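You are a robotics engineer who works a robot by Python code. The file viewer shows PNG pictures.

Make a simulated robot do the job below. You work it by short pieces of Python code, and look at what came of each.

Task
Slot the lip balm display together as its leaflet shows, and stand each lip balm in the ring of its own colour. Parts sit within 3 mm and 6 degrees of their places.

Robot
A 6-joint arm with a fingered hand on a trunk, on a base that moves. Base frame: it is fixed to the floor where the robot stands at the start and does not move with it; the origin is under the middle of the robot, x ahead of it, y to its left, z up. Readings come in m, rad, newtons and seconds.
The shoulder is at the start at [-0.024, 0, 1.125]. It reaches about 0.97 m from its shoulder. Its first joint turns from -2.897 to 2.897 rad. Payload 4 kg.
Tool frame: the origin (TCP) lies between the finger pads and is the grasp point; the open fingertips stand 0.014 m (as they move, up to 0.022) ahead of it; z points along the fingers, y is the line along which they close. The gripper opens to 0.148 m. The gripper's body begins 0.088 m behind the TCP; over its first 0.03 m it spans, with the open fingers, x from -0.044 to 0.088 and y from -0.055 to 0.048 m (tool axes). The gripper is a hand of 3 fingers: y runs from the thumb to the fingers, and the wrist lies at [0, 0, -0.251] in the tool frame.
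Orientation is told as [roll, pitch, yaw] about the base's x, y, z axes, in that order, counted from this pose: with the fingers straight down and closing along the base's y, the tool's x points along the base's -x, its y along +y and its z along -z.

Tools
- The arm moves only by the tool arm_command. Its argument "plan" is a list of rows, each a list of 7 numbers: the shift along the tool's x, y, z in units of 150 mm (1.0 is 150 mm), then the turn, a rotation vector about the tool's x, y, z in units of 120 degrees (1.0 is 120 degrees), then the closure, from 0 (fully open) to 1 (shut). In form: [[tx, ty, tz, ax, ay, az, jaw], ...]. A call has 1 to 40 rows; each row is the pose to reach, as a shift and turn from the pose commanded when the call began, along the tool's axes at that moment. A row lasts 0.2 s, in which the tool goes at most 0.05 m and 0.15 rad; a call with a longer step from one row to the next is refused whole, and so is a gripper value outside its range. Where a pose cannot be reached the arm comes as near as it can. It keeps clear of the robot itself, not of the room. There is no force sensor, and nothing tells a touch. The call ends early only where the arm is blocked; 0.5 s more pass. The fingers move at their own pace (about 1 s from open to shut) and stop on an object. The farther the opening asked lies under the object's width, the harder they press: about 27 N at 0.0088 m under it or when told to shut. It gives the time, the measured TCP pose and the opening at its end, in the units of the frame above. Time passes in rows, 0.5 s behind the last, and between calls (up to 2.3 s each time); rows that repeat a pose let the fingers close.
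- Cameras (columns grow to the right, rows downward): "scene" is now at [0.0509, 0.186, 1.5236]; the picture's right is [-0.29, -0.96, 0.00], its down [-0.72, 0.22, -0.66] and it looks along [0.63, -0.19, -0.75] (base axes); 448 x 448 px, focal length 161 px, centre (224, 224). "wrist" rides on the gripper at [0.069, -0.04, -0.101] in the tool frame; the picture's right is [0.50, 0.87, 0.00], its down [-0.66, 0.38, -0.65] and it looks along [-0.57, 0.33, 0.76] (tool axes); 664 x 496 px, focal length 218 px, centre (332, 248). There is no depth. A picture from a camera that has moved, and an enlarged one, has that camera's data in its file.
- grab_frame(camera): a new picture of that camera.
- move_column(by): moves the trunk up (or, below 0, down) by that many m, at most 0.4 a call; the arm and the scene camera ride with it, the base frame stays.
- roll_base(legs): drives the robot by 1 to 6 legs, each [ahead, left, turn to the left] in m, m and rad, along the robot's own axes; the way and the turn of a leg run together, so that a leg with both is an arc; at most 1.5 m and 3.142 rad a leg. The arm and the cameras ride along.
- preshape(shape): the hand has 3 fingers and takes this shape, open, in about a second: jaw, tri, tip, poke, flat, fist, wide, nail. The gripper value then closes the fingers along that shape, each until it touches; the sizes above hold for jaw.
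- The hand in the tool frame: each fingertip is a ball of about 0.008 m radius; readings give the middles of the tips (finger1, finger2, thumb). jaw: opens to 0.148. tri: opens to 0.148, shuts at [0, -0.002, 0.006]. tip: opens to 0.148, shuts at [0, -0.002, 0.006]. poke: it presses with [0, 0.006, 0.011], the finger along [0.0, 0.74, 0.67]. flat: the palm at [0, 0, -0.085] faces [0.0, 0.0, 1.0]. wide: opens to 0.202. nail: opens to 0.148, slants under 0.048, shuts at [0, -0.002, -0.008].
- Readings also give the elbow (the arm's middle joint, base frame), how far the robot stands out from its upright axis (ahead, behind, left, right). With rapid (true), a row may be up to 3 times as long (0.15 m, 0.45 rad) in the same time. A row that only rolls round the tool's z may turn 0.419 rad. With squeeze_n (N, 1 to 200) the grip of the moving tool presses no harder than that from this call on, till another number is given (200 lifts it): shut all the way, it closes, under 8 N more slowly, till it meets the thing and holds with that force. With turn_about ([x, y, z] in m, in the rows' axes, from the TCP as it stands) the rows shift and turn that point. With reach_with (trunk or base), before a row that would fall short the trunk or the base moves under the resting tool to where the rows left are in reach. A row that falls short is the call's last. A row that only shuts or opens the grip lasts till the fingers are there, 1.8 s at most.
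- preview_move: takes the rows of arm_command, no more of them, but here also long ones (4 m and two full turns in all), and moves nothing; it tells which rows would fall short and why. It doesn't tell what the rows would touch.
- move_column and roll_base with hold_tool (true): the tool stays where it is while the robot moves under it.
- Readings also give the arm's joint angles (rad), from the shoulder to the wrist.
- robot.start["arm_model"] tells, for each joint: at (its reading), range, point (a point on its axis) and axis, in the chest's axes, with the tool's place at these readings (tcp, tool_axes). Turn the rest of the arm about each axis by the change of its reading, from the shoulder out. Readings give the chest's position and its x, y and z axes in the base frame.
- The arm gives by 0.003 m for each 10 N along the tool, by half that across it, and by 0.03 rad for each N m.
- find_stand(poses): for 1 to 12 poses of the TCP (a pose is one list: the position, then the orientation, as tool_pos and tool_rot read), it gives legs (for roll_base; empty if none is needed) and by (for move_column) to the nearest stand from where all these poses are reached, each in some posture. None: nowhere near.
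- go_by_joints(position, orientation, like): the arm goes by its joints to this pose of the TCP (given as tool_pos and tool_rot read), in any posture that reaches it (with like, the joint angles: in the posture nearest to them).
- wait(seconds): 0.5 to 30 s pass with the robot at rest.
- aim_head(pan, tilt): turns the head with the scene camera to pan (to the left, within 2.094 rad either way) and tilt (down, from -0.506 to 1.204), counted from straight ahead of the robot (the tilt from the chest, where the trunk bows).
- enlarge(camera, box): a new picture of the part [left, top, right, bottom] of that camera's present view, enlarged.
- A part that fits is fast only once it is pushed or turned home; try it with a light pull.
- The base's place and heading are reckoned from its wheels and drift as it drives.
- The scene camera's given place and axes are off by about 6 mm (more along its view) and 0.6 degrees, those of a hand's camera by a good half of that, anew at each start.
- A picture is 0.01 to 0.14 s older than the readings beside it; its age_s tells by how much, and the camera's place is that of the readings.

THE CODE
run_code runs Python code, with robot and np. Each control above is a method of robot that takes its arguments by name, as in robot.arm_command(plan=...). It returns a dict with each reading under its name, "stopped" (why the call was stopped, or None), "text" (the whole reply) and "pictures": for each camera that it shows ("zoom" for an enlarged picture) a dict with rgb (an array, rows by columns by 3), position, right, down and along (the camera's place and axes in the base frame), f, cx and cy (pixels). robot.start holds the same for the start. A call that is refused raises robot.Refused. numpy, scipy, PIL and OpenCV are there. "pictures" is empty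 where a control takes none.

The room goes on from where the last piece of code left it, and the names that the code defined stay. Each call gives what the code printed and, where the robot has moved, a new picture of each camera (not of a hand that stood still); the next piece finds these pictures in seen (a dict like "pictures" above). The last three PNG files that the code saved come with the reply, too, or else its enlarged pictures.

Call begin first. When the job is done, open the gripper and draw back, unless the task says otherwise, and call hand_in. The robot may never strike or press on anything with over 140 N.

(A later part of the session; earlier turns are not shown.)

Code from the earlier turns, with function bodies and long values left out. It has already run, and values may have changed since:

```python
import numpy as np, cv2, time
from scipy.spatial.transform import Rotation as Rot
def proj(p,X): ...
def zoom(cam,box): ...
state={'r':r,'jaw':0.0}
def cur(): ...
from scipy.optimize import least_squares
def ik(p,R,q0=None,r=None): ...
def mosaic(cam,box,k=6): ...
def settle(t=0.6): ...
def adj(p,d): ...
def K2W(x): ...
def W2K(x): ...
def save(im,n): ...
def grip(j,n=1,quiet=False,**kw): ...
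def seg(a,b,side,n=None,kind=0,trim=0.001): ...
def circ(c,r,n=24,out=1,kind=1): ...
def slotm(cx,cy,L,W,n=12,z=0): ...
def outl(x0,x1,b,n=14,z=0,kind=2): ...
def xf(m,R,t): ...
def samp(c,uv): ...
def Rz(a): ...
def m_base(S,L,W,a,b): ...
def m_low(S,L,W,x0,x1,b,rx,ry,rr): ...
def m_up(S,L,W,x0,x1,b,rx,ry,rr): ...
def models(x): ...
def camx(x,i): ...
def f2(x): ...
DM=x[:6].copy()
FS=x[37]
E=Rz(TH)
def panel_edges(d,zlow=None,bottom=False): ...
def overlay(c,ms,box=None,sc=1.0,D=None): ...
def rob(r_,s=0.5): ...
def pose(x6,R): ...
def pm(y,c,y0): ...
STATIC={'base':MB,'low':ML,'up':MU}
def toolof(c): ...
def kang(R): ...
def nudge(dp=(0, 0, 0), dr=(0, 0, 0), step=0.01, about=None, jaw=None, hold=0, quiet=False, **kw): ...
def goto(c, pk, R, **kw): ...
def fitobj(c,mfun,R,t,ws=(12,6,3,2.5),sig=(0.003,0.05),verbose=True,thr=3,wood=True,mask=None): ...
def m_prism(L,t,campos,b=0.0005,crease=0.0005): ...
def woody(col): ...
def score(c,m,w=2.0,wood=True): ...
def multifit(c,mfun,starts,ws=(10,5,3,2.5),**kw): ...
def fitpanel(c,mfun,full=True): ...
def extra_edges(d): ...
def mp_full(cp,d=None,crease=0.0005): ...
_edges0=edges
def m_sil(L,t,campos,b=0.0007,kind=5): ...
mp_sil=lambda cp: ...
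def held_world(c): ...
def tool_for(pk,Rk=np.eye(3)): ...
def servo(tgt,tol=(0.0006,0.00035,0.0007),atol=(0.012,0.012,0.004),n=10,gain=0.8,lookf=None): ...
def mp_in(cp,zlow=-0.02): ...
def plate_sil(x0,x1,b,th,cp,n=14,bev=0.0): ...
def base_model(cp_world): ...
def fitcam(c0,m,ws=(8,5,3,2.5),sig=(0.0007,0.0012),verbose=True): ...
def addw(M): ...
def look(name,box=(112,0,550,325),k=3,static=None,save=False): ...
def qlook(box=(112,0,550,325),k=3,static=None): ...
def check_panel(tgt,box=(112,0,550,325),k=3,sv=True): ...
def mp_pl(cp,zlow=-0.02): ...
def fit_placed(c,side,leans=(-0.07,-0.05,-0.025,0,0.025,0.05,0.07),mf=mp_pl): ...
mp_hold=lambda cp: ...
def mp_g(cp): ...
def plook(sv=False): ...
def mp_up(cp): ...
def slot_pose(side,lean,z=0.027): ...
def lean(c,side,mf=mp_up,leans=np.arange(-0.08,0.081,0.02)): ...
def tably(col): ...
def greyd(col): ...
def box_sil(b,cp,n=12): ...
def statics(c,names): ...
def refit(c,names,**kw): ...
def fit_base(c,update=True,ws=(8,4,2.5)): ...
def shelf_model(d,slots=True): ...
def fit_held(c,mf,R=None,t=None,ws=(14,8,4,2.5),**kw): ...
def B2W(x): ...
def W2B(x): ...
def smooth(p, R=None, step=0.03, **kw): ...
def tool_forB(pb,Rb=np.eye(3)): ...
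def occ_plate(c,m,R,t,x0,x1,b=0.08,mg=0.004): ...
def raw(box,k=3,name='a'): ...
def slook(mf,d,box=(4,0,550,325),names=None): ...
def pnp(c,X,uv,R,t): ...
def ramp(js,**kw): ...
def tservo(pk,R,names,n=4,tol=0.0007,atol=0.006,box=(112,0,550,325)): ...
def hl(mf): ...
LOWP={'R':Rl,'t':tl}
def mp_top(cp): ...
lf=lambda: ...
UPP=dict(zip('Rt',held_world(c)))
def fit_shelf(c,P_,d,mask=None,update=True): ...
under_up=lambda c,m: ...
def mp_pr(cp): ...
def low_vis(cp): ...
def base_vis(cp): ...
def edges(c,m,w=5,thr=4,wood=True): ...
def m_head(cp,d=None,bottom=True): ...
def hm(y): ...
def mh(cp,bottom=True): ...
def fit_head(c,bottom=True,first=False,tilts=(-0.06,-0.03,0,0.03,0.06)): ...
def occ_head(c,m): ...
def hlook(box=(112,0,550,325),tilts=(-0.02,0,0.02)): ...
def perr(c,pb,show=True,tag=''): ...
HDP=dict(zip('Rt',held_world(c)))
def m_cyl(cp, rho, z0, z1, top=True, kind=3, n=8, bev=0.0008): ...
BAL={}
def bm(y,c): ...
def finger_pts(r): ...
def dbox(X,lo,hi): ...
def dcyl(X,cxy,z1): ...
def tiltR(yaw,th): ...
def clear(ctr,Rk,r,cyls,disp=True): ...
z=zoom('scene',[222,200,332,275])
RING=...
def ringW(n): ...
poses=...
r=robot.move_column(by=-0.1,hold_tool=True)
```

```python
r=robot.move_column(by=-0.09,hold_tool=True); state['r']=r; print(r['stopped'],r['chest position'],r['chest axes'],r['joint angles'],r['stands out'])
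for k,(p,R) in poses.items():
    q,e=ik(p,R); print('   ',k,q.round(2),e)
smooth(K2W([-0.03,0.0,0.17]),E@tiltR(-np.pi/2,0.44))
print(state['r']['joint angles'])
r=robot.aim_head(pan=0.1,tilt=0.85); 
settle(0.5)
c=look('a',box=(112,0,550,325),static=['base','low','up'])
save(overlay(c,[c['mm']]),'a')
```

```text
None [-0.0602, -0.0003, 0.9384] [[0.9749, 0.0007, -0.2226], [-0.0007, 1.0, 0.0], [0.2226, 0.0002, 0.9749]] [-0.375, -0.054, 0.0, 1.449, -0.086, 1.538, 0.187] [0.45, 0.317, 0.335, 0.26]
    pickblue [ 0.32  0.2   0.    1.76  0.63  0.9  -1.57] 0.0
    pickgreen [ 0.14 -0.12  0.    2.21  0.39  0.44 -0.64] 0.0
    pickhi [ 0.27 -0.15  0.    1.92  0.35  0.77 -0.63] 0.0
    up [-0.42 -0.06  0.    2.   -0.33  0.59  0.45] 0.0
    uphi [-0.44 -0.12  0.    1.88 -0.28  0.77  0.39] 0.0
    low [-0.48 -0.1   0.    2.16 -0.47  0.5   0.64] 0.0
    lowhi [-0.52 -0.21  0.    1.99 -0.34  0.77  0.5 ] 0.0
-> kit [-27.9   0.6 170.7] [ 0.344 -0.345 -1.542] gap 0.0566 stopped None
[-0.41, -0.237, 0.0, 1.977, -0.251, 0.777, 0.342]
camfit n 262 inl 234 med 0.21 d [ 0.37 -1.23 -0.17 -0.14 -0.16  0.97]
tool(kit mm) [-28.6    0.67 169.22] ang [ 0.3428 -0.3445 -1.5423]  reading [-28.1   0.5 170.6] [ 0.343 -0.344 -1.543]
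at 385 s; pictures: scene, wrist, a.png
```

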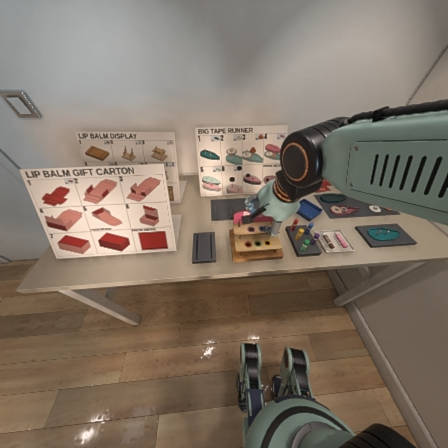

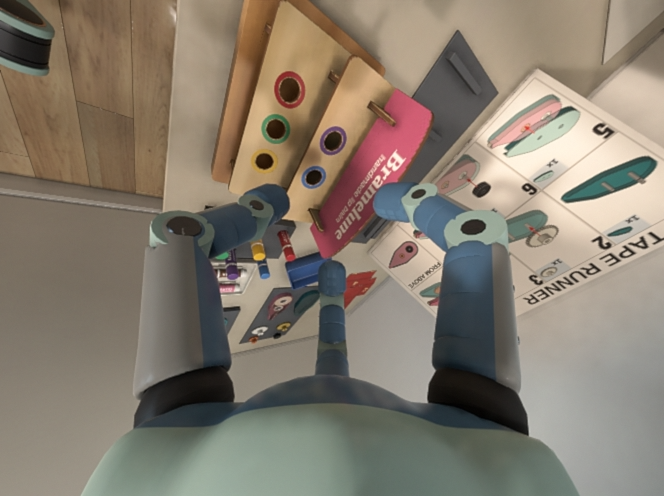

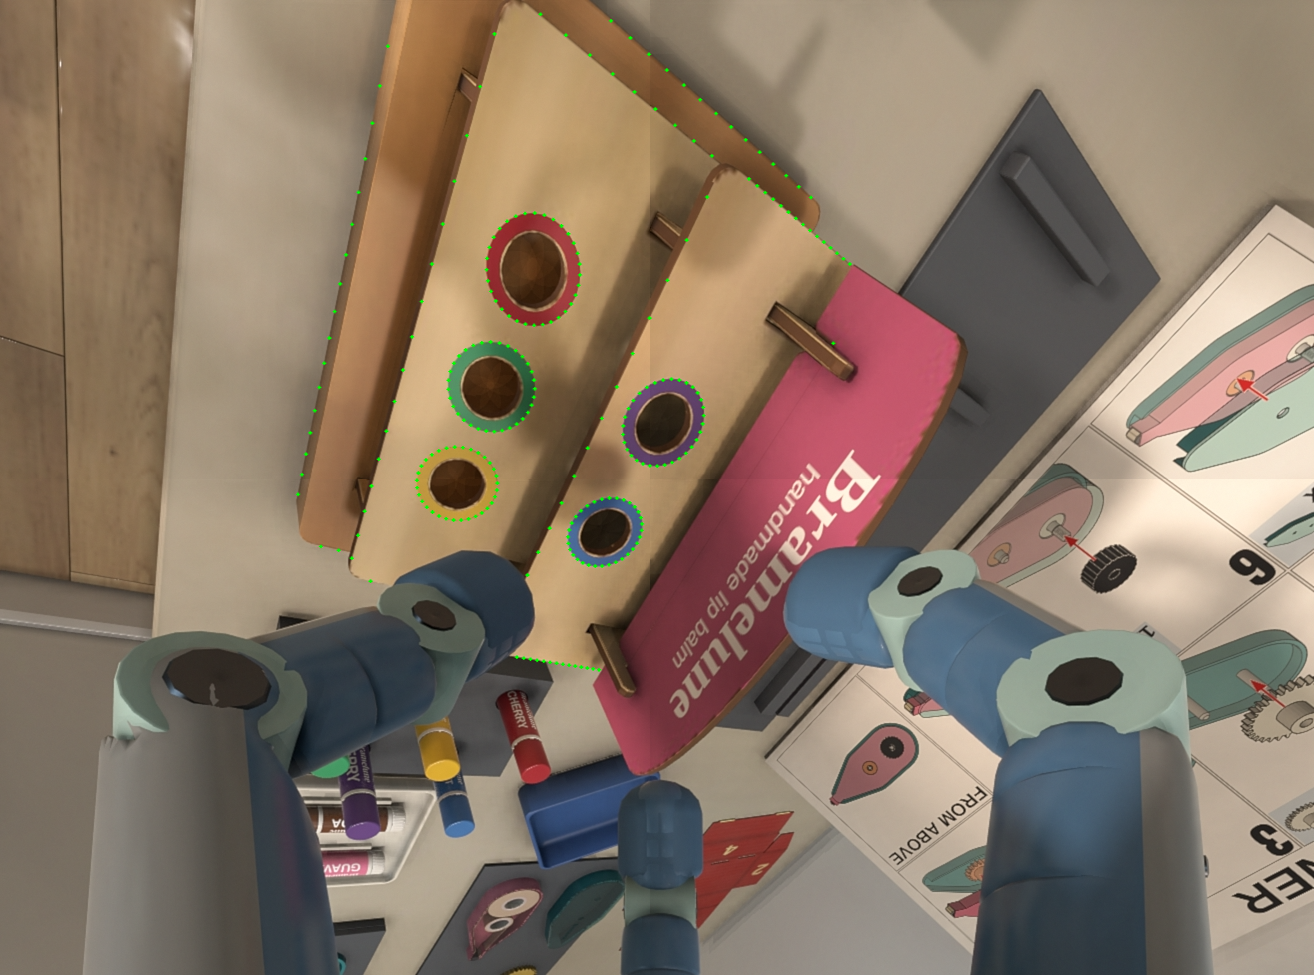

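```python
def cy(n): return BAL[n]
for th in (0.3,0.35,0.4,0.44):
    for r_ in (0.017,0.021):
        Rk=tiltR(-np.pi/2,th)
        print(th,r_,'blue',clear(np.array([0.011-0.0008,-0.0197,0.090]),Rk,r_,[]),'purple',clear(np.array([0.011-0.0008,0.0203,0.090]),Rk,r_,[np.array([0.011,-0.0197,0.099])]))
TILT=0.41
for yw in (0.5,0.7,0.9):
    print(yw,clear(BAL['blue']+[0,0,-0.009],tiltR(-np.pi/2+yw,TILT),0.026,[cy(n) for n in ('purple','yellow','red','green','blue')],disp=False))
def tcp_for(top,Rk,depth=0.009,sh=0.0008):
    # kit TCP position that holds a balm whose top centre is at `top`
    f=Rk[:,1].copy(); f[2]=0; f/=np.linalg.norm(f)
    return np.array(top)+[0,0,-depth]-sh*f-0.006*Rk[:,2]
Rk=tiltR(-np.pi/2+0.7,TILT)
smooth(K2W([-0.02,-0.12,0.17]),E@tiltR(-np.pi/2+0.35,TILT))
smooth(K2W(tcp_for(BAL['blue'],Rk)+[0,0,0.05]),E@Rk)
grip(0.76,2,squeeze_n=4)
c=look('a',box=(112,0,550,325),static=['bh'])
ms=[xf(m_cyl(E.T@(c['position']-K2W(BAL[n])),0.008,-0.052,0),E,K2W(BAL[n])) for n in BAL]
save(overlay(c,[c['mm'],np.vstack(ms)]),'a')
```

```text
0.3 0.017 blue {'hd': 1.9, 'up': 15.0, 'low': 45.0, 'prong': 11.5} purple {'hd': 1.9, 'up': 15.0, 'low': 45.0, 'prong': 11.0, 'c0': 4.3}
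0.3 0.021 blue {'hd': 0.8, 'up': 13.9, 'low': 43.8, 'prong': 8.5} purple {'hd': 0.8, 'up': 13.9, 'low': 43.8, 'prong': 8.0, 'c0': 2.6}
0.35 0.017 blue {'hd': 4.3, 'up': 14.2, 'low': 44.2, 'prong': 11.9} purple {'hd': 4.3, 'up': 14.2, 'low': 44.2, 'prong': 11.4, 'c0': 4.2}
0.35 0.021 blue {'hd': 3.0, 'up': 12.8, 'low': 42.8, 'prong': 9.0} purple {'hd': 3.0, 'up': 12.8, 'low': 42.8, 'prong': 8.4, 'c0': 2.5}
0.4 0.017 blue {'hd': 6.0, 'up': 13.4, 'low': 43.4, 'prong': 12.4} purple {'hd': 6.0, 'up': 13.4, 'low': 43.4, 'prong': 11.9, 'c0': 4.2}
0.4 0.021 blue {'hd': 4.1, 'up': 11.8, 'low': 41.8, 'prong': 9.3} purple {'hd': 4.1, 'up': 11.8, 'low': 41.8, 'prong': 8.8, 'c0': 2.5}
0.44 0.017 blue {'hd': 6.1, 'up': 12.8, 'low': 42.8, 'prong': 12.7} purple {'hd': 6.1, 'up': 12.8, 'low': 42.8, 'prong': 12.3, 'c0': 4.2}
0.44 0.021 blue {'hd': 4.3, 'up': 11.1, 'low': 41.1, 'prong': 9.7} purple {'hd': 4.3, 'up': 11.1, 'low': 41.1, 'prong': 9.2, 'c0': 2.4}
0.5 {'c0': 4.2, 'c1': 11.1, 'c2': 16.1, 'c3': 49.4, 'c4': 6.8}
0.7 {'c0': 12.4, 'c1': 9.0, 'c2': 20.3, 'c3': 44.0, 'c4': 6.8}
0.9 {'c0': 19.7, 'c1': 8.8, 'c2': 25.1, 'c3': 40.0, 'c4': 6.8}
-> kit [ -20.5 -120.3  167.7] [ 0.361 -0.255 -1.197] gap 0.0566 stopped None
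-> kit [  20.7 -210.8   98.4] [ 0.384 -0.171 -0.869] gap 0.0566 stopped None
jaw 0.76 gap 0.036 tips [[0.0231, 0.0121, 0.0055], [-0.0209, 0.0135, 0.005], [0.0005, -0.026, 0.0057]] None
camfit n 26 inl 26 med 0.17 d [ 1.16  0.1   0.53 -0.06  0.64  0.34]
tool(kit mm) [  19.87 -209.7    98.29] ang [ 0.385  -0.169  -0.8676]  reading [  20.7 -210.7   98.5] [ 0.384 -0.171 -0.869]
at 390 s; pictures: scene, wrist, a.png
```

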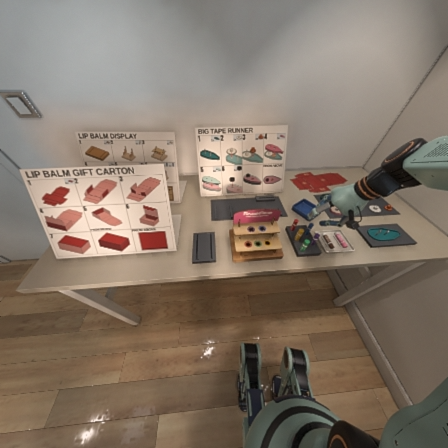

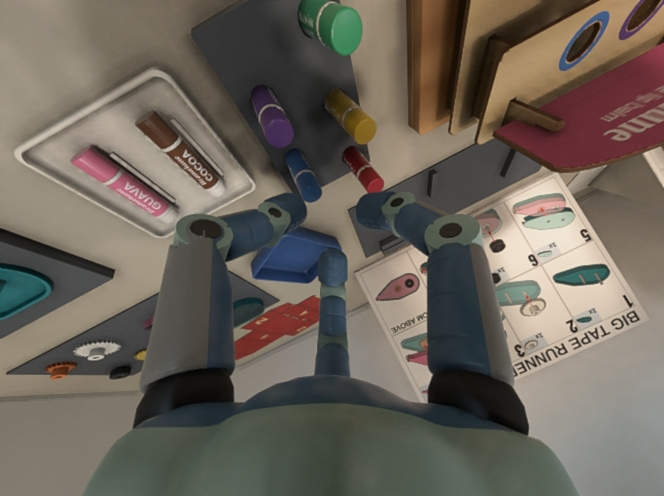

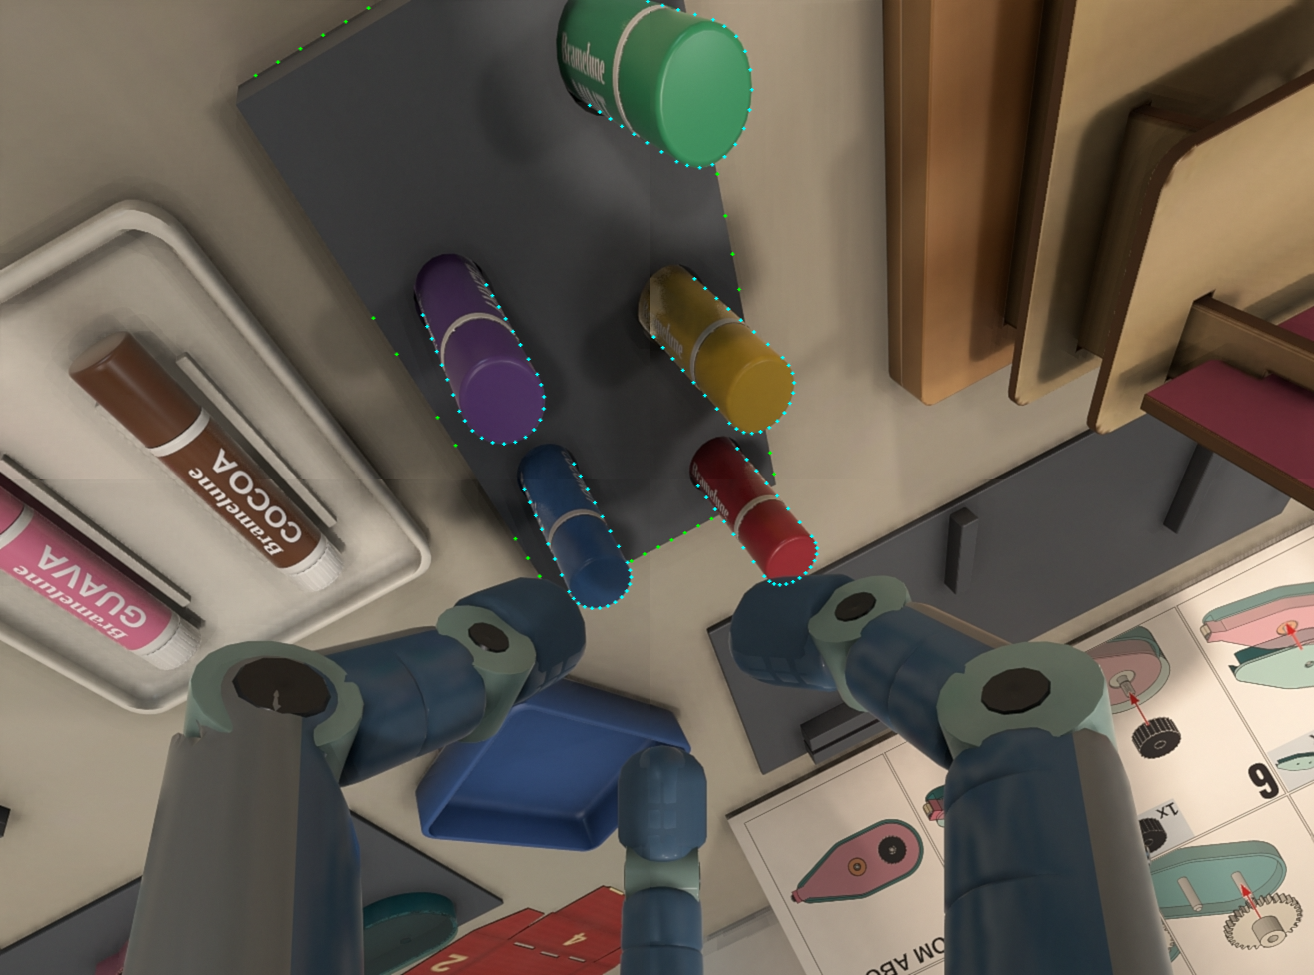

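```python
TILT=0.37
INH=['blue','purple','yellow','green','red']
STATIC['bals']=lambda cp: np.vstack([xf(m_cyl(E.T@(cp-K2W(BAL[n])),0.008,-0.050,0),E,K2W(BAL[n])) for n in INH]) if INH else np.zeros((0,10))
Rk=tiltR(-np.pi/2+0.7,TILT); pk=tcp_for(BAL['blue'],Rk)
c=refit(c,['bh','bals'])
goto(c,pk+[0,0,0.026],E@Rk,step=0.01,hold=2)
c=tservo(pk+[0,0,0.026],E@Rk,['bh','bals'],n=3,tol=0.001)
goto(c,pk,E@Rk,step=0.006,hold=2)
c=tservo(pk,E@Rk,['bh','bals'],n=3,tol=0.0007)
save(overlay(c,[c['mm']]),'a')
```

```text
camfit n 153 inl 134 med 0.31 d [ 0.02  0.07 -0.    0.2  -0.03  0.12]
-> kit [  22.2 -210.5   72.4] [ 0.351 -0.166 -0.852] gap 0.0361 stopped None
0 err [ 0.3   0.24 -1.15] [-0.5 -6.5  5.4] (149, 121)
1 err [ 0.26  0.16 -0.11] [0.1 1.7 5.9] (148, 124)
-> kit [  23.5 -210.6   50. ] [ 0.345 -0.16  -0.865] gap 0.0361 stopped None
0 err [1.15 0.32 0.33] [ 1.2  1.2 -3.4] (133, 102)
1 err [-0.5  -0.4  -0.47] [ 0.4  3.1 -2.9] (136, 105)
at 394 s; pictures: scene, wrist, a.png
```

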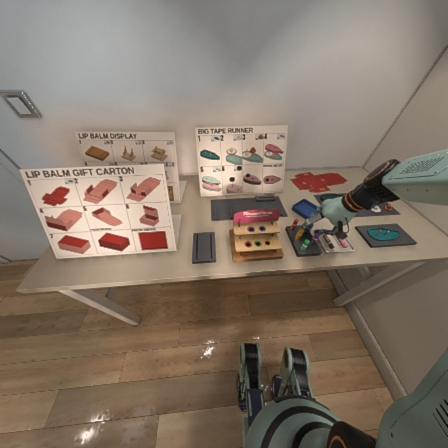

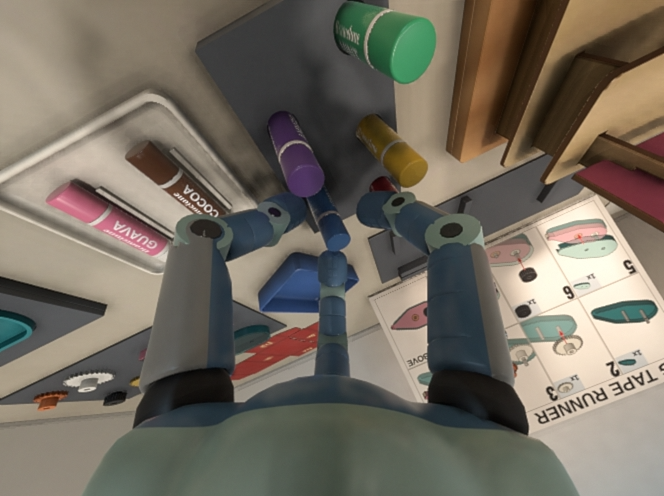

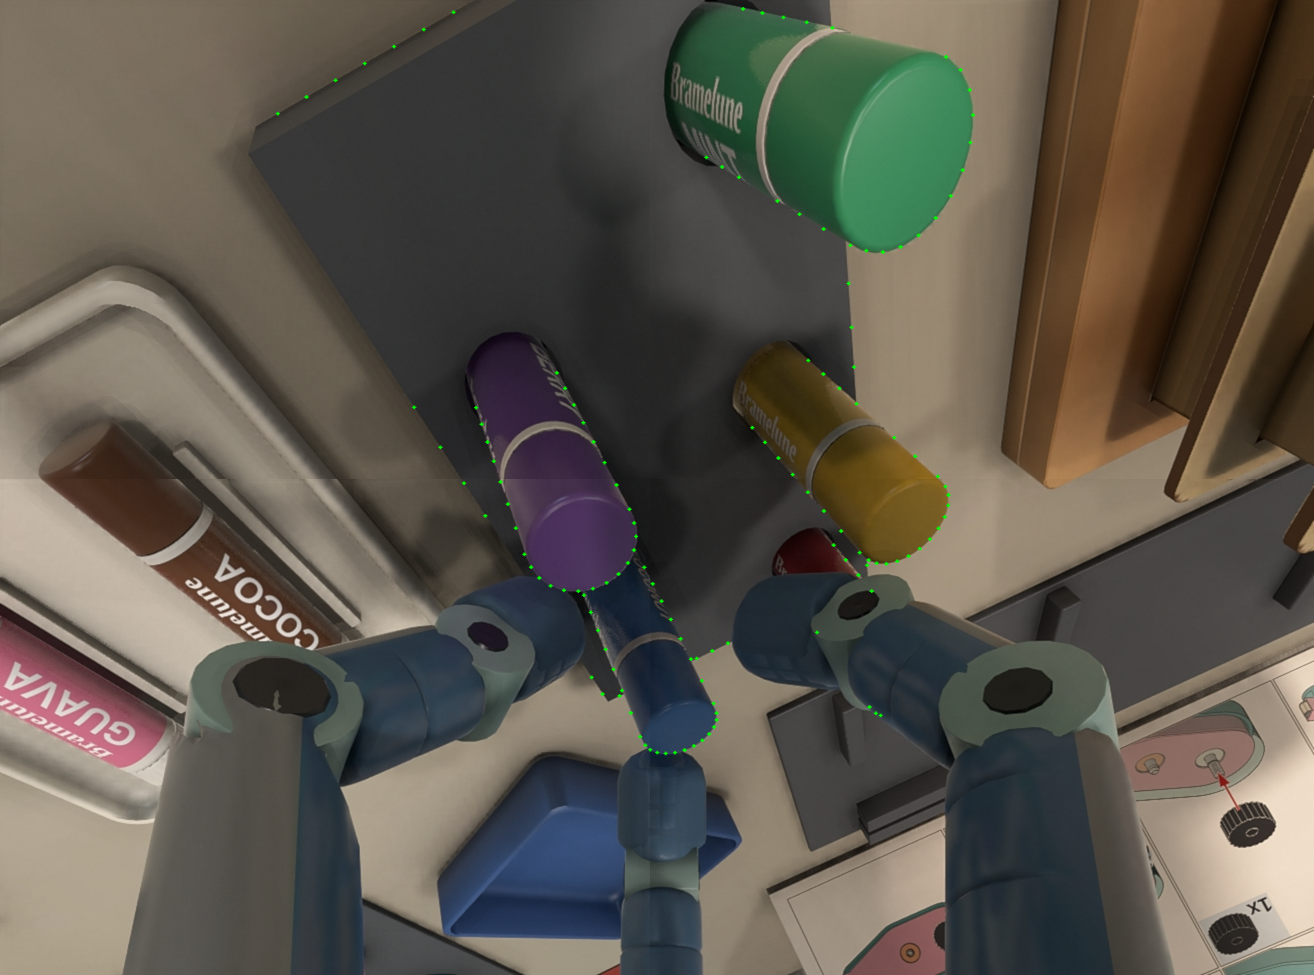

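```python
ramp([0.79,0.82,0.84,0.86,0.875,0.89,0.905,0.92,0.92,0.92],squeeze_n=4)
INH=['purple','yellow','green','red']
c=look('a',box=(222,0,550,325),k=3,static=['bh','bals'])
LB=0.068
def mb(z0=-0.066,z1=0,top=True): return lambda cp:m_cyl(cp,0.008,z0,z1,top,n=16)
R,t,mm=fit_held(c,mb(-0.05),E.copy(),K2W(BAL['blue']),ws=(6,4,2.5),sig=(0.002,0.05),wood=False)
z=zoom('wrist',[272,170,392,290]); 
save(overlay(c,[c['mm'],mm]),'a'); save(z['rgb'],'z')
```

```text
jaw 0.92 gap 0.0207 tips [[0.0113, 0.0072, 0.0045], [-0.0129, 0.0067, 0.0047], [0.0003, -0.0168, 0.0056]] None
camfit n 103 inl 77 med 0.51 d [-0.44 -0.7  -0.04 -0.09  0.2  -0.01]
tool(kit mm) [  21.36 -211.3    48.03] ang [ 0.345  -0.1587 -0.8641]  reading [  22.3 -210.7   47.5] [ 0.345 -0.16  -0.865]
obj n 31 inl 26 med 0.34 pos [  23.62 -211.38   51.1 ] ang [0.0454 0.0001 0.0002] sd [ 0.4   0.06  0.24  2.41 13.81 19.99]
   in tool [-1.51  2.67 -2.26] [-0.3026  0.1782  0.8595]
at 397 s; pictures: scene, wrist, a.png, z.png
```

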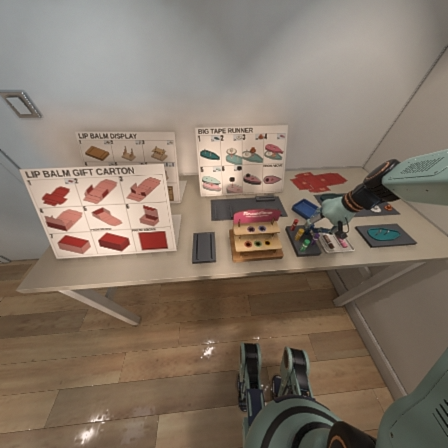

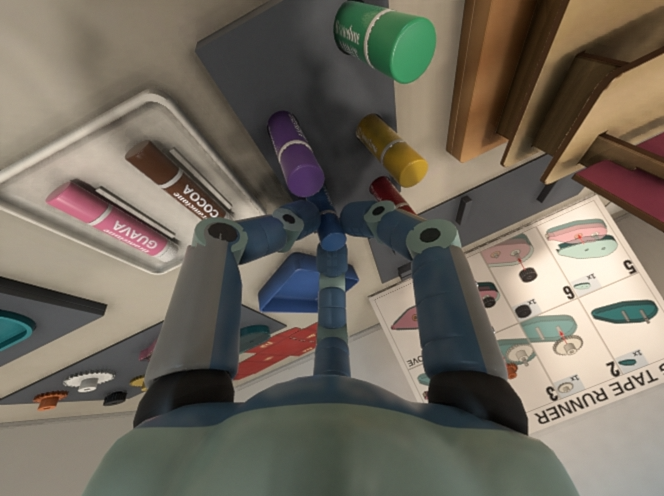

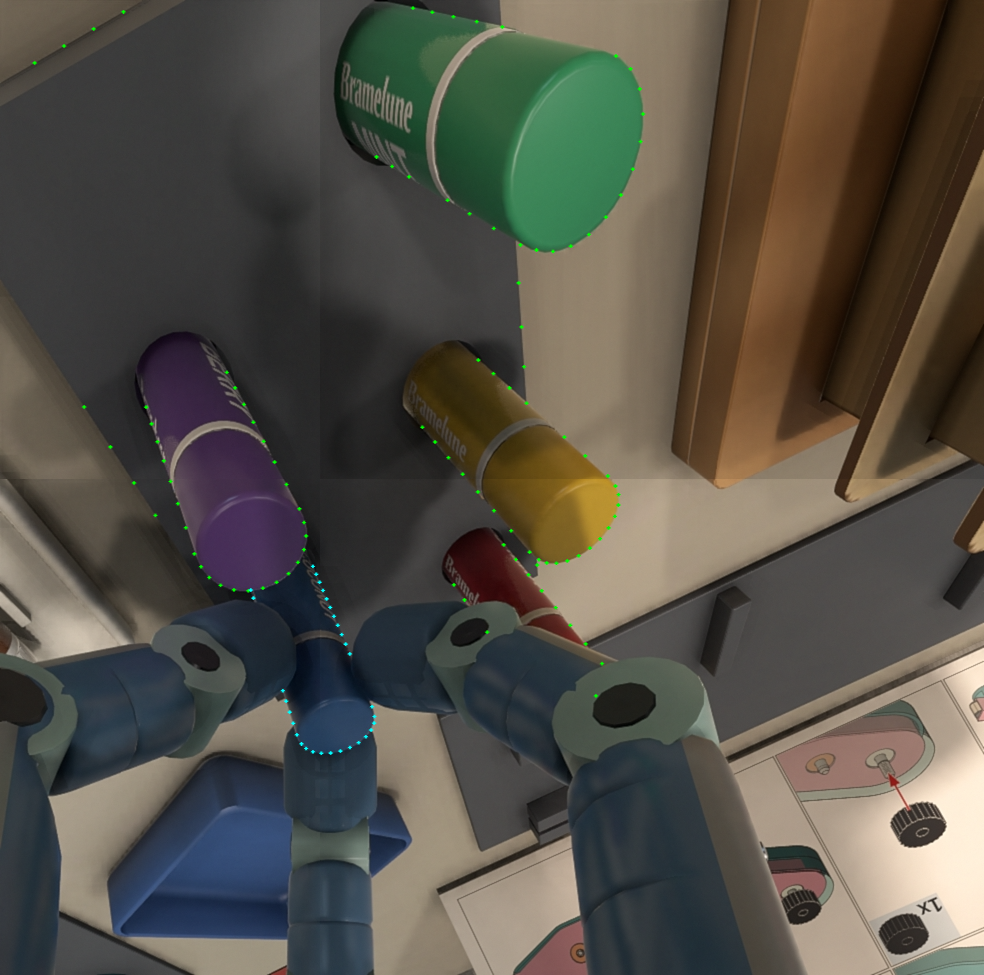

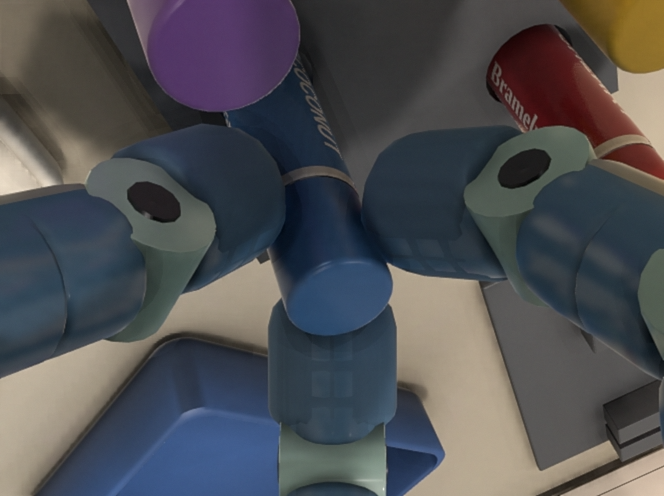

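```python
def axis_k(R): 
    a=E.T@R[:,2]; return a
ims=[]
for dz in (0.005,0.006):
    nudge([0,0,dz],step=0.003,hold=1)
    c=qlook(box=(222,0,550,325),static=['bh','bals'])
    R,t,mm=fit_held(c,mb(-0.05),ws=(8,4,2.5),sig=(0.002,0.08),wood=False)
    print('axis',axis_k(R).round(3),state['r']['fingertips'])
    ims.append(overlay(c,[mm],box=(180,420,520,820),sc=1.5))
save(np.hstack(ims),'a')
```

```text
-> kit [  21.  -211.3   54.1] [ 0.345 -0.16  -0.865] gap 0.0207 stopped None
obj n 31 inl 29 med 0.27 pos [  23.79 -210.32   56.33] ang [0.0335 0.0021 0.0007] sd [ 0.42  0.06  0.24  2.98 17.51 31.96]
   in tool [-1.58  2.88 -2.01] [-0.3142  0.1762  0.8608]
axis [ 0.002 -0.033  0.999] [[0.0113, 0.0072, 0.0045], [-0.0129, 0.0067, 0.0047], [0.0003, -0.0168, 0.0056]]
-> kit [  20.3 -211.6   59.7] [ 0.345 -0.16  -0.865] gap 0.0188 stopped None
obj n 28 inl 18 med 0.55 pos [  22.97 -211.14   61.93] ang [ 0.0058 -0.0489 -0.0008] sd [ 0.49  0.07  0.31  4.92 22.1  31.95]
   in tool [-1.68  2.98 -1.14] [-0.3179  0.1171  0.8699]
axis [-0.049 -0.006  0.999] [[0.0123, 0.0067, 0.0043], [-0.0118, 0.007, 0.0053], [0.0001, -0.0162, 0.0054]]
at 399 s; pictures: scene, wrist, a.png
```

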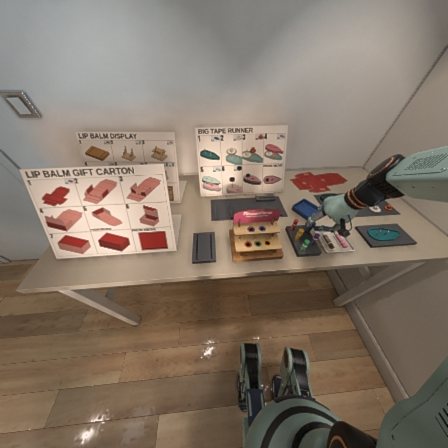

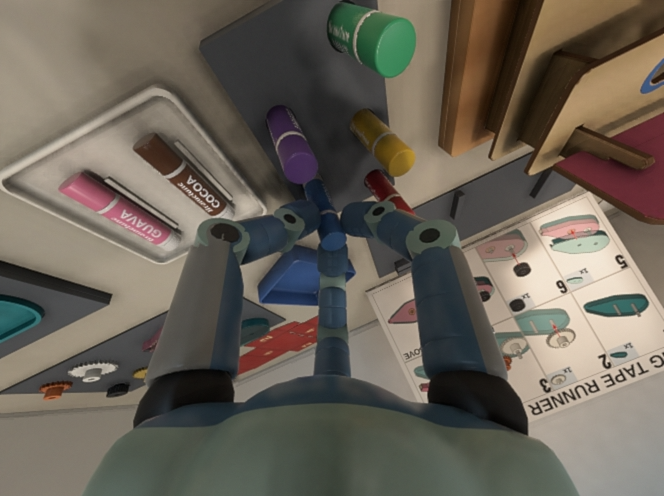

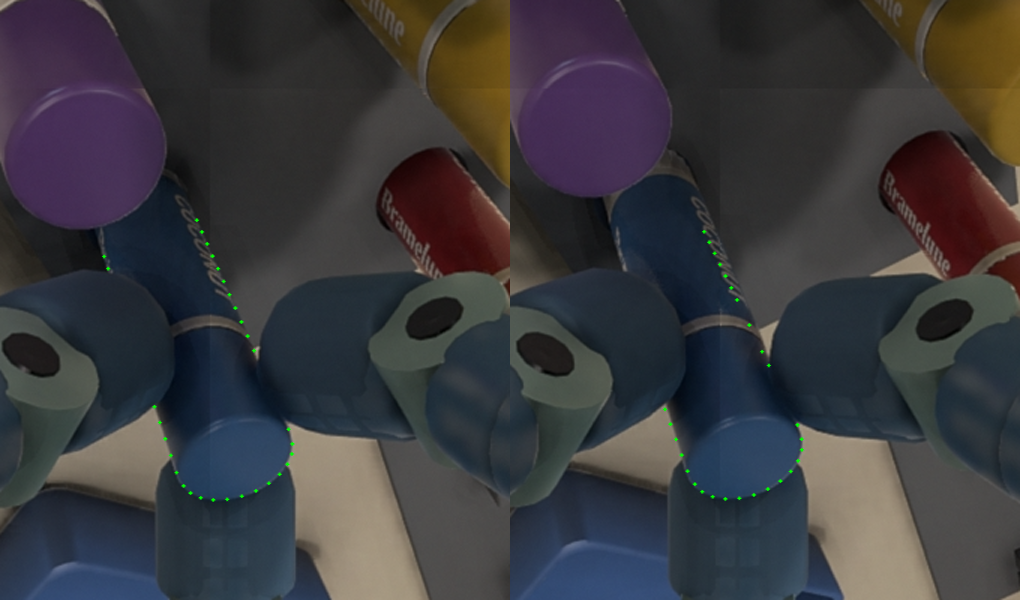

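```python
ims=[]
for dz,st in ((0.012,0.004),(0.075,0.015)):
    nudge([0,0,dz],step=st,hold=1)
    c=qlook(box=(222,0,550,325),static=['bh','bals'])
    R,t=held_world(c)
    mm=xf(mb()(R.T@(c['position']-t)),R,t)
    print(state['r']['fingertips'])
    ims.append(overlay(c,[mm],box=(180,420,520,820),sc=1.5))
save(np.hstack(ims),'a')
s=robot.grab_frame(camera='scene')['pictures']['scene']
uv=proj(s,cur()[0]); print(uv)
zs=zoom('scene',[uv[0]-30,uv[1]-25,uv[0]+30,uv[1]+35]); save(zs['rgb'],'z')
```

```text
-> kit [  20.2 -212.4   72.3] [ 0.345 -0.16  -0.865] gap 0.0196 stopped None
[[0.0123, 0.0067, 0.0043], [-0.0125, 0.007, 0.0034], [-0.0003, -0.0171, 0.0057]]
-> kit [  22.6 -211.4  147.7] [ 0.345 -0.16  -0.865] gap 0.0196 stopped None
[[0.0123, 0.0069, 0.0043], [-0.0125, 0.007, 0.0034], [-0.0003, -0.0171, 0.0057]]
[321.3774 206.5887]
at 402 s; pictures: scene, wrist, a.png, z.png
```

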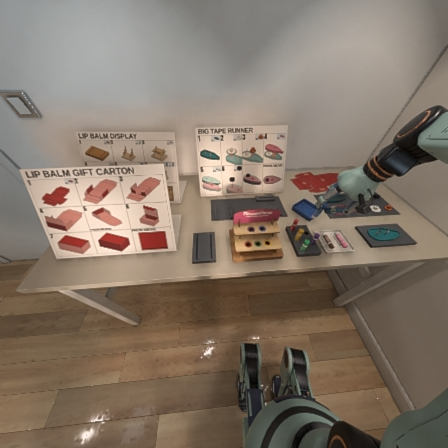

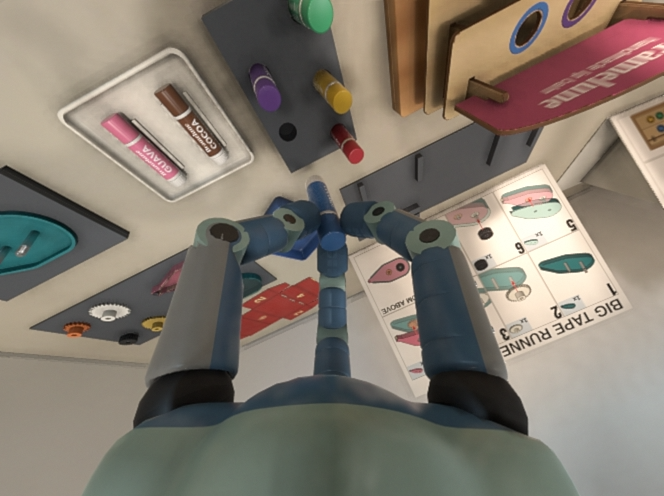

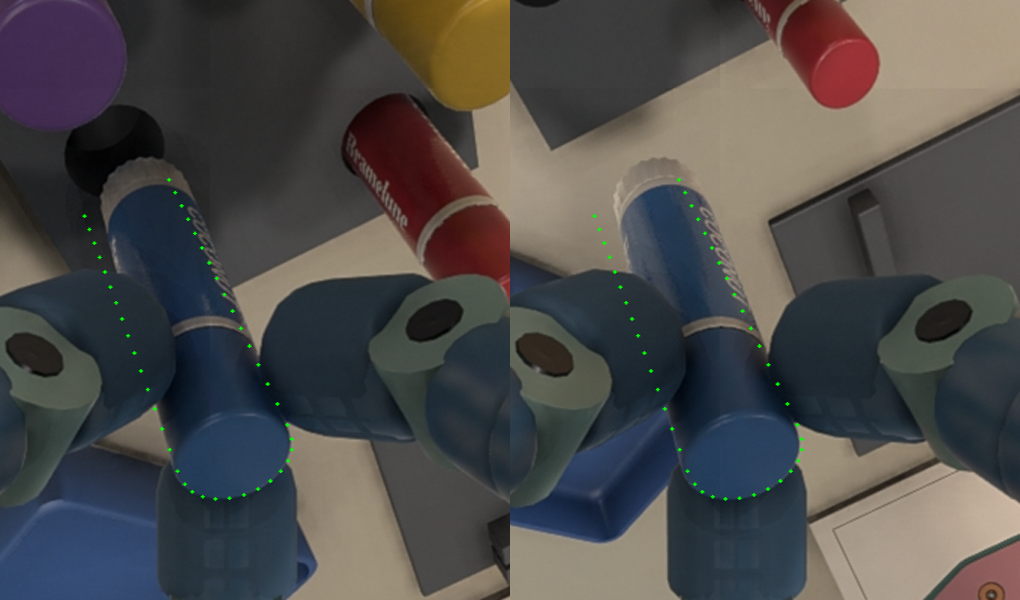

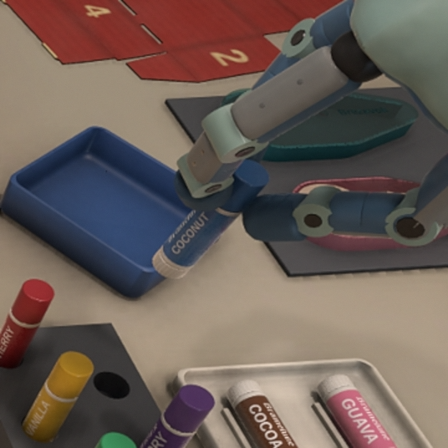

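```python
S=mosaic('scene',(224,186,348,264),6); addw(S)
S=fitcam(S,statics(S,['base','low','up','bh','bals']),ws=(14,8,5,3,2.5),sig=(0.006,0.012))
save(overlay(S,[S['mm']],sc=1.8),'s')
```

```text
camfit n 456 inl 451 med 0.15 d [-3.63  6.05 12.57  3.89 -0.   -1.86]
at 402 s; pictures: s.png
```

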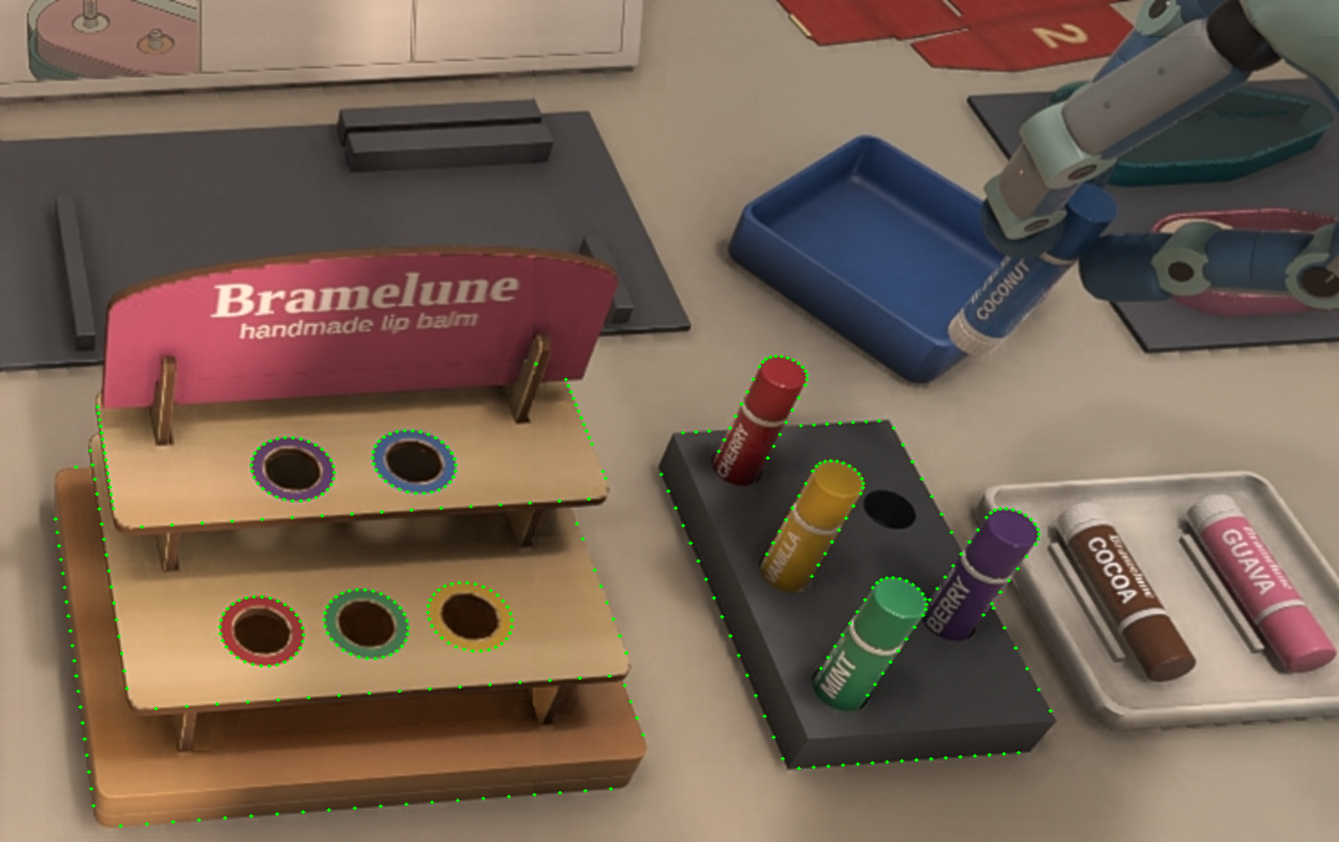

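```python
BP_={'L':0.068,'zk':0.060,'rk':0.0076,'zb':0.0215}
def arc(cp,rho,z,near=True,n=9,marg=0.35,kind=3):
    d=np.hypot(cp[0],cp[1]); ph=np.arctan2(cp[1],cp[0]); al=np.arccos(min(rho/d,1))
    a=ph+np.linspace(-al+marg,al-marg,n); N=np.c_[np.cos(a),np.sin(a),0*a]
    return np.c_[N*rho+[0,0,z],np.c_[-N[:,1],N[:,0],0*a],np.tile([0,0,1.0],(n,1)),np.full(n,kind)]
def m_balm(cp,P=None):
    P=P or BP_
    return np.vstack([m_cyl(cp,0.008,-P['zk'],0,True,n=16),arc(cp,0.008,-P['zk']),arc(cp,P['rk'],-P['L'])])
def occ_hand(c,X,tool,r=0.016,mg=0.0015):
    F=finger_pts(r); Fc=(F[:,:3]+[0,0,0.006])@tool[1].T+tool[0]
    o=np.array(c['position']); D=X-o; L=np.linalg.norm(D,axis=1); D=D/L[:,None]
    s=(Fc-o)@D.T; d2=((Fc-o)**2).sum(1)[:,None]-s**2
    return ((d2<(F[:,3:4]+mg)**2)&(s<L[None]+0.002)&(s>0)).any(0)
def fit_balm(cams,R,t,tool,ws=(10,6,3,2),free=(),sig=(0.002,0.1),masks=None,verbose=True,r=0.016):
    R=R.copy(); t=np.array(t,float); Ri,ti=R.copy(),t.copy(); P=dict(BP_)
    for w in ws:
        obs=[]
        for c in cams:
            cp=R.T@(c['position']-t); m=xf(m_balm(cp,P),R,t); k=1 if c['f']<1000 else c['f']/652
            pt,n,ok=_edges0(c,m,w*k*(0.6 if c.get('scene') else 1),2.0,False)
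            if tool is not None: ok&=~occ_hand(c,m[:,:3],tool,r)
            if masks: ok&=masks(c,m)
            obs.append((c,cp,pt,n,ok,k))
        def un(d):
            Q=dict(P)
            for i,kk in enumerate(free): Q[kk]=P[kk]+d[5+i]
            return Rot.from_rotvec(R@np.r_[d[3:5],0]).as_matrix()@R,t+d[:3],Q
        def rr(d):
            R2,t2,Q=un(d)
            return [((proj(c,m_balm(cp,Q)[ok,:3]@R2.T+t2)-pt[ok])*n[ok]).sum(1)/k for c,cp,pt,n,ok,k in obs]
        def f(d):
            R2,t2,Q=un(d)
            return np.r_[rob(np.concatenate(rr(d)),0.5 if w<5 else 1.5),(t2-ti)/sig[0],(R2[:,2]-Ri[:,2])/sig[1],d[5:]/0.005]
        s=least_squares(f,np.zeros(5+len(free)),x_scale=0.001); res=rr(s.x); R,t,P=un(s.x)
    cov=np.linalg.inv(s.jac.T@s.jac)*0.4**2
    if verbose: print('balm top',(W2K(t)*1000).round(2),'bot',(W2K(t-R[:,2]*P['L'])*1000).round(2),'axis',axis_k(R).round(3),[(len(x),int((np.abs(x)<1).sum())) for x in res],'sd',(np.sqrt(np.diag(cov))*1000).round(2),{k:round(P[k]*1000,2) for k in free})
    return R,t,[xf(m_balm(cp,P),R,t)[ok] for c,cp,pt,n,ok,k in obs],P
def crop(c,m,pad=40,size=600):
    uv=proj(c,m[:,:3]); ce=(uv.min(0)+uv.max(0))/2; h=(uv.max(0)-uv.min(0)).max()/2+pad
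    im=overlay(c,[m],box=(ce[0]-h,ce[1]-h,ce[0]+h,ce[1]+h),sc=size/(2*h)); o=np.zeros((size,size,3),np.uint8); im=im[:size,:size]; o[:im.shape[0],:im.shape[1]]=im; return o
S['scene']=True
c=qlook(box=(112,0,550,325),static=['bh','bals','base','low','up'])
print(c['fit'],W2K(c['tool'][0]))
R,t=held_world(c)
R=Rot.from_rotvec(E@[0.03,0.0,0]).as_matrix()@E
R,t,mms,P=fit_balm([c,S],R,t,c['tool'],free=('L','zk'),ws=(12,8,5,3,2))
save(np.hstack([crop(c,mms[0]),crop(S,mms[1],20)]),'a')
```

```text
(208, 192, array([-0.6, -0.4,  0.8, -0.5, -0.1, -2.3])) [ 0.0223 -0.21    0.1465]
balm top [  21.97 -210.2   150.35] bot [  31.91 -205.44   71.49] axis [-0.125 -0.06   0.99 ] [(41, 33), (32, 32)] sd [0.14 0.03 0.09 1.22 2.65 0.31 0.2 ] {'L': np.float64(79.62), 'zk': np.float64(66.31)}
at 402 s; pictures: a.png
```

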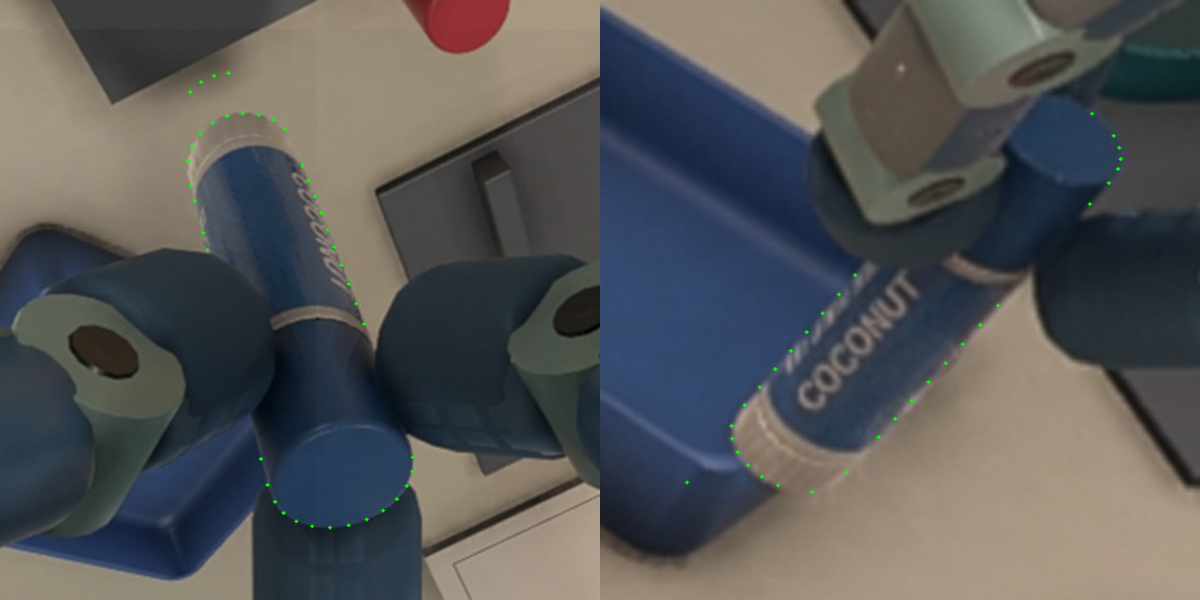

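```python
BP_.update(L=0.067,zk=0.058)
R,t,mms,P=fit_balm([c,S],R,t,c['tool'],free=('L','zk'),ws=(4,3,2))
def set_held(c,R,t):
    pT,RT=c['tool']; state['held']=(RT.T@R,RT.T@(t-pT)); a=state['held'][0][:,2]
    print('   in tool top',(state['held'][1]*1000).round(2),'axis',a.round(3))
set_held(c,R,t)
save(np.hstack([crop(c,mms[0]),crop(S,mms[1],20)]),'a')
R1,t1,mms,P1=fit_balm([c],R,t,c['tool'],ws=(4,3,2))
```

```text
balm top [  21.83 -210.18  150.45] bot [  30.15 -206.2    84.19] axis [-0.124 -0.059  0.99 ] [(45, 39), (40, 40)] sd [0.13 0.03 0.09 1.14 2.56 0.18 0.16] {'L': np.float64(66.9), 'zk': np.float64(56.92)}
   in tool top [ 0.17  1.04 -3.85] axis [ 0.034  0.23  -0.973]
balm top [  21.97 -210.22  150.32] bot [  30.56 -206.08   84.01] axis [-0.128 -0.062  0.99 ] [(44, 35)] sd [0.38 0.05 0.24 1.25 3.48] {}
at 402 s; pictures: a.png
```

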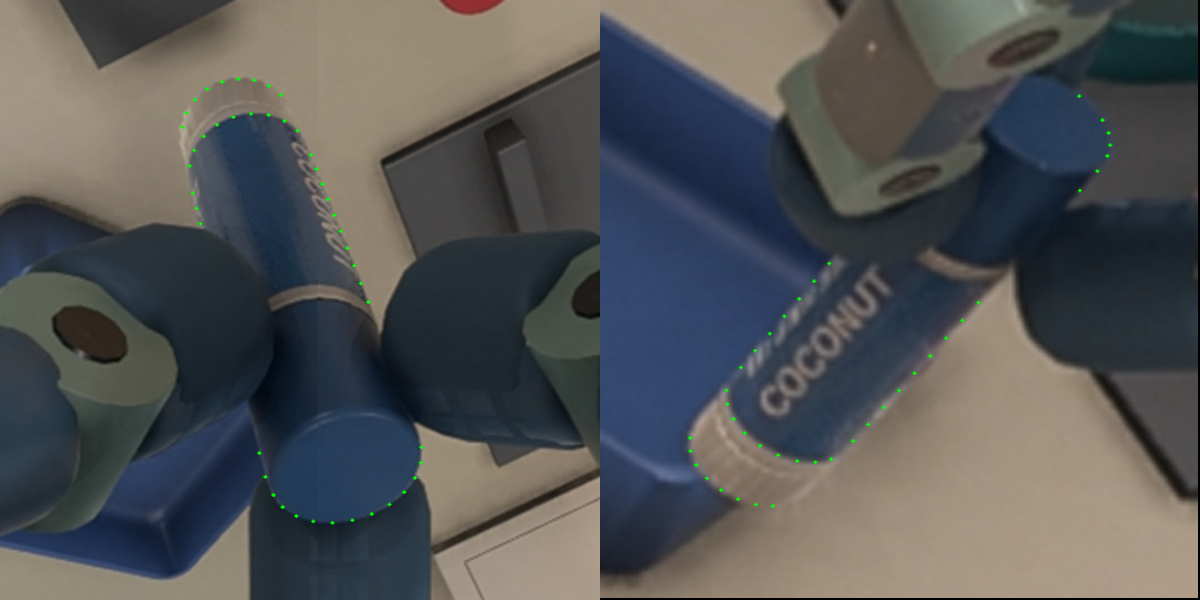

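```python
BP_.update(L=0.067,zk=0.057)
def balm_goal(name,zbot,lean=(0,0),shift=(0,0),yaw=-np.pi/2):
    h=W2K(ringW(name))+[shift[0],shift[1],-0.002]; a=np.array([lean[0],lean[1],1.0]); a/=np.linalg.norm(a)
    bot=h+a*(zbot-h[2])/a[2]; top=bot+a*BP_['L']
    Rh,th=state['held']; at=Rh[:,2]; Rk=tiltR(yaw,np.arctan2(at[1],-at[2]))
    v=np.cross(Rk@at,a); Rk=Rot.from_rotvec(v/max(np.linalg.norm(v),1e-9)*np.arcsin(np.linalg.norm(v))).as_matrix()@Rk
    return top-Rk@th,Rk,bot,a
def clr(pk,Rk,r,cyls=()): return clear(pk+0.006*Rk[:,2],Rk,r,list(cyls))
for ln in (0.03,0.05,0.07,0.09):
    pk,Rk,bot,a=balm_goal('blue',0.031,(-ln,0),(-0.0004,0)); print(ln,(bot*1000).round(1),clr(pk,Rk,0.0145),clr(pk,Rk,0.019))
pk,Rk,bot,a=balm_goal('blue',0.080,(-0.07,0))
smooth(K2W([-0.02,-0.13,0.158]),E@tiltR(-1.2,0.33),step=0.025)
smooth(K2W([-0.015,-0.03,0.155]),E@Rk,step=0.025)
smooth(K2W(pk),E@Rk,step=0.01)
DISP=['base','low','up']
def seeb(names=None,scene=False,ws=(8,5,3,2),r=0.016,verbose=True):
    c=qlook(box=(112,0,550,325),static=names or DISP); R,t=held_world(c); cams=[c]
    if scene:
        S=mosaic('scene',(214,180,288,254),6); addw(S); S=adj(S,DS); S=fitcam(S,statics(S,DISP),ws=(6,3,2.5),sig=(0.001,0.002),verbose=False); S['scene']=True; cams.append(S); c['S']=S
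    R,t,mms,P=fit_balm(cams,R,t,c['tool'],ws=ws,r=r,sig=(0.001,0.05),verbose=verbose); c['balm']=(R,t); c['mms']=mms
    if verbose: set_held(c,R,t); print('   cam',c['fit'])
    else:
        pT,RT=c['tool']; state['held']=(RT.T@R,RT.T@(t-pT))
    return c
DS=S['fit'][2]/1000
c=seeb(scene=True)
save(overlay(c,[c['mm'],c['mms'][0]]),'a'); save(overlay(c['S'],[c['S']['mm'],c['mms'][1]],sc=2),'s')
```

```text
0.03 [ 11.4 -19.7  31. ] {'hd': -0.5, 'up': 14.4, 'low': 44.4, 'prong': 10.8} {'hd': -1.8, 'up': 13.3, 'low': 43.3, 'prong': 8.0}
0.05 [ 12.  -19.7  31. ] {'hd': 1.0, 'up': 14.1, 'low': 44.1, 'prong': 11.2} {'hd': -0.3, 'up': 12.9, 'low': 42.9, 'prong': 8.4}
0.07 [ 12.5 -19.7  31. ] {'hd': 2.5, 'up': 13.8, 'low': 43.8, 'prong': 11.7} {'hd': 1.2, 'up': 12.5, 'low': 42.5, 'prong': 8.8}
0.09 [ 13.1 -19.7  31. ] {'hd': 4.0, 'up': 13.5, 'low': 43.5, 'prong': 12.2} {'hd': 2.7, 'up': 12.1, 'low': 42.0, 'prong': 9.3}
-> kit [ -21.5 -130.7  159.1] [ 0.291 -0.2   -1.194] gap 0.0191 stopped None
-> kit [-14.  -29.1 153.6] [ 0.262 -0.213 -1.552] gap 0.0184 stopped None
-> kit [  3.4 -17.4 143.7] [ 0.261 -0.216 -1.56 ] gap 0.0184 stopped None
balm top [  2.97 -18.3  146.23] bot [  9.02 -15.24  79.58] axis [-0.09  -0.046  0.995] [(46, 37), (45, 45)] sd [0.15 0.1  0.14 1.13 1.86] {}
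   in tool top [-0.25  0.73 -3.94] axis [-0.015  0.212 -0.977]
   cam (220, 207, array([ 0.8, -0.2, -0.5,  0.5,  0.7,  1.3]))
at 407 s; pictures: scene, wrist, a.png, s.png
```

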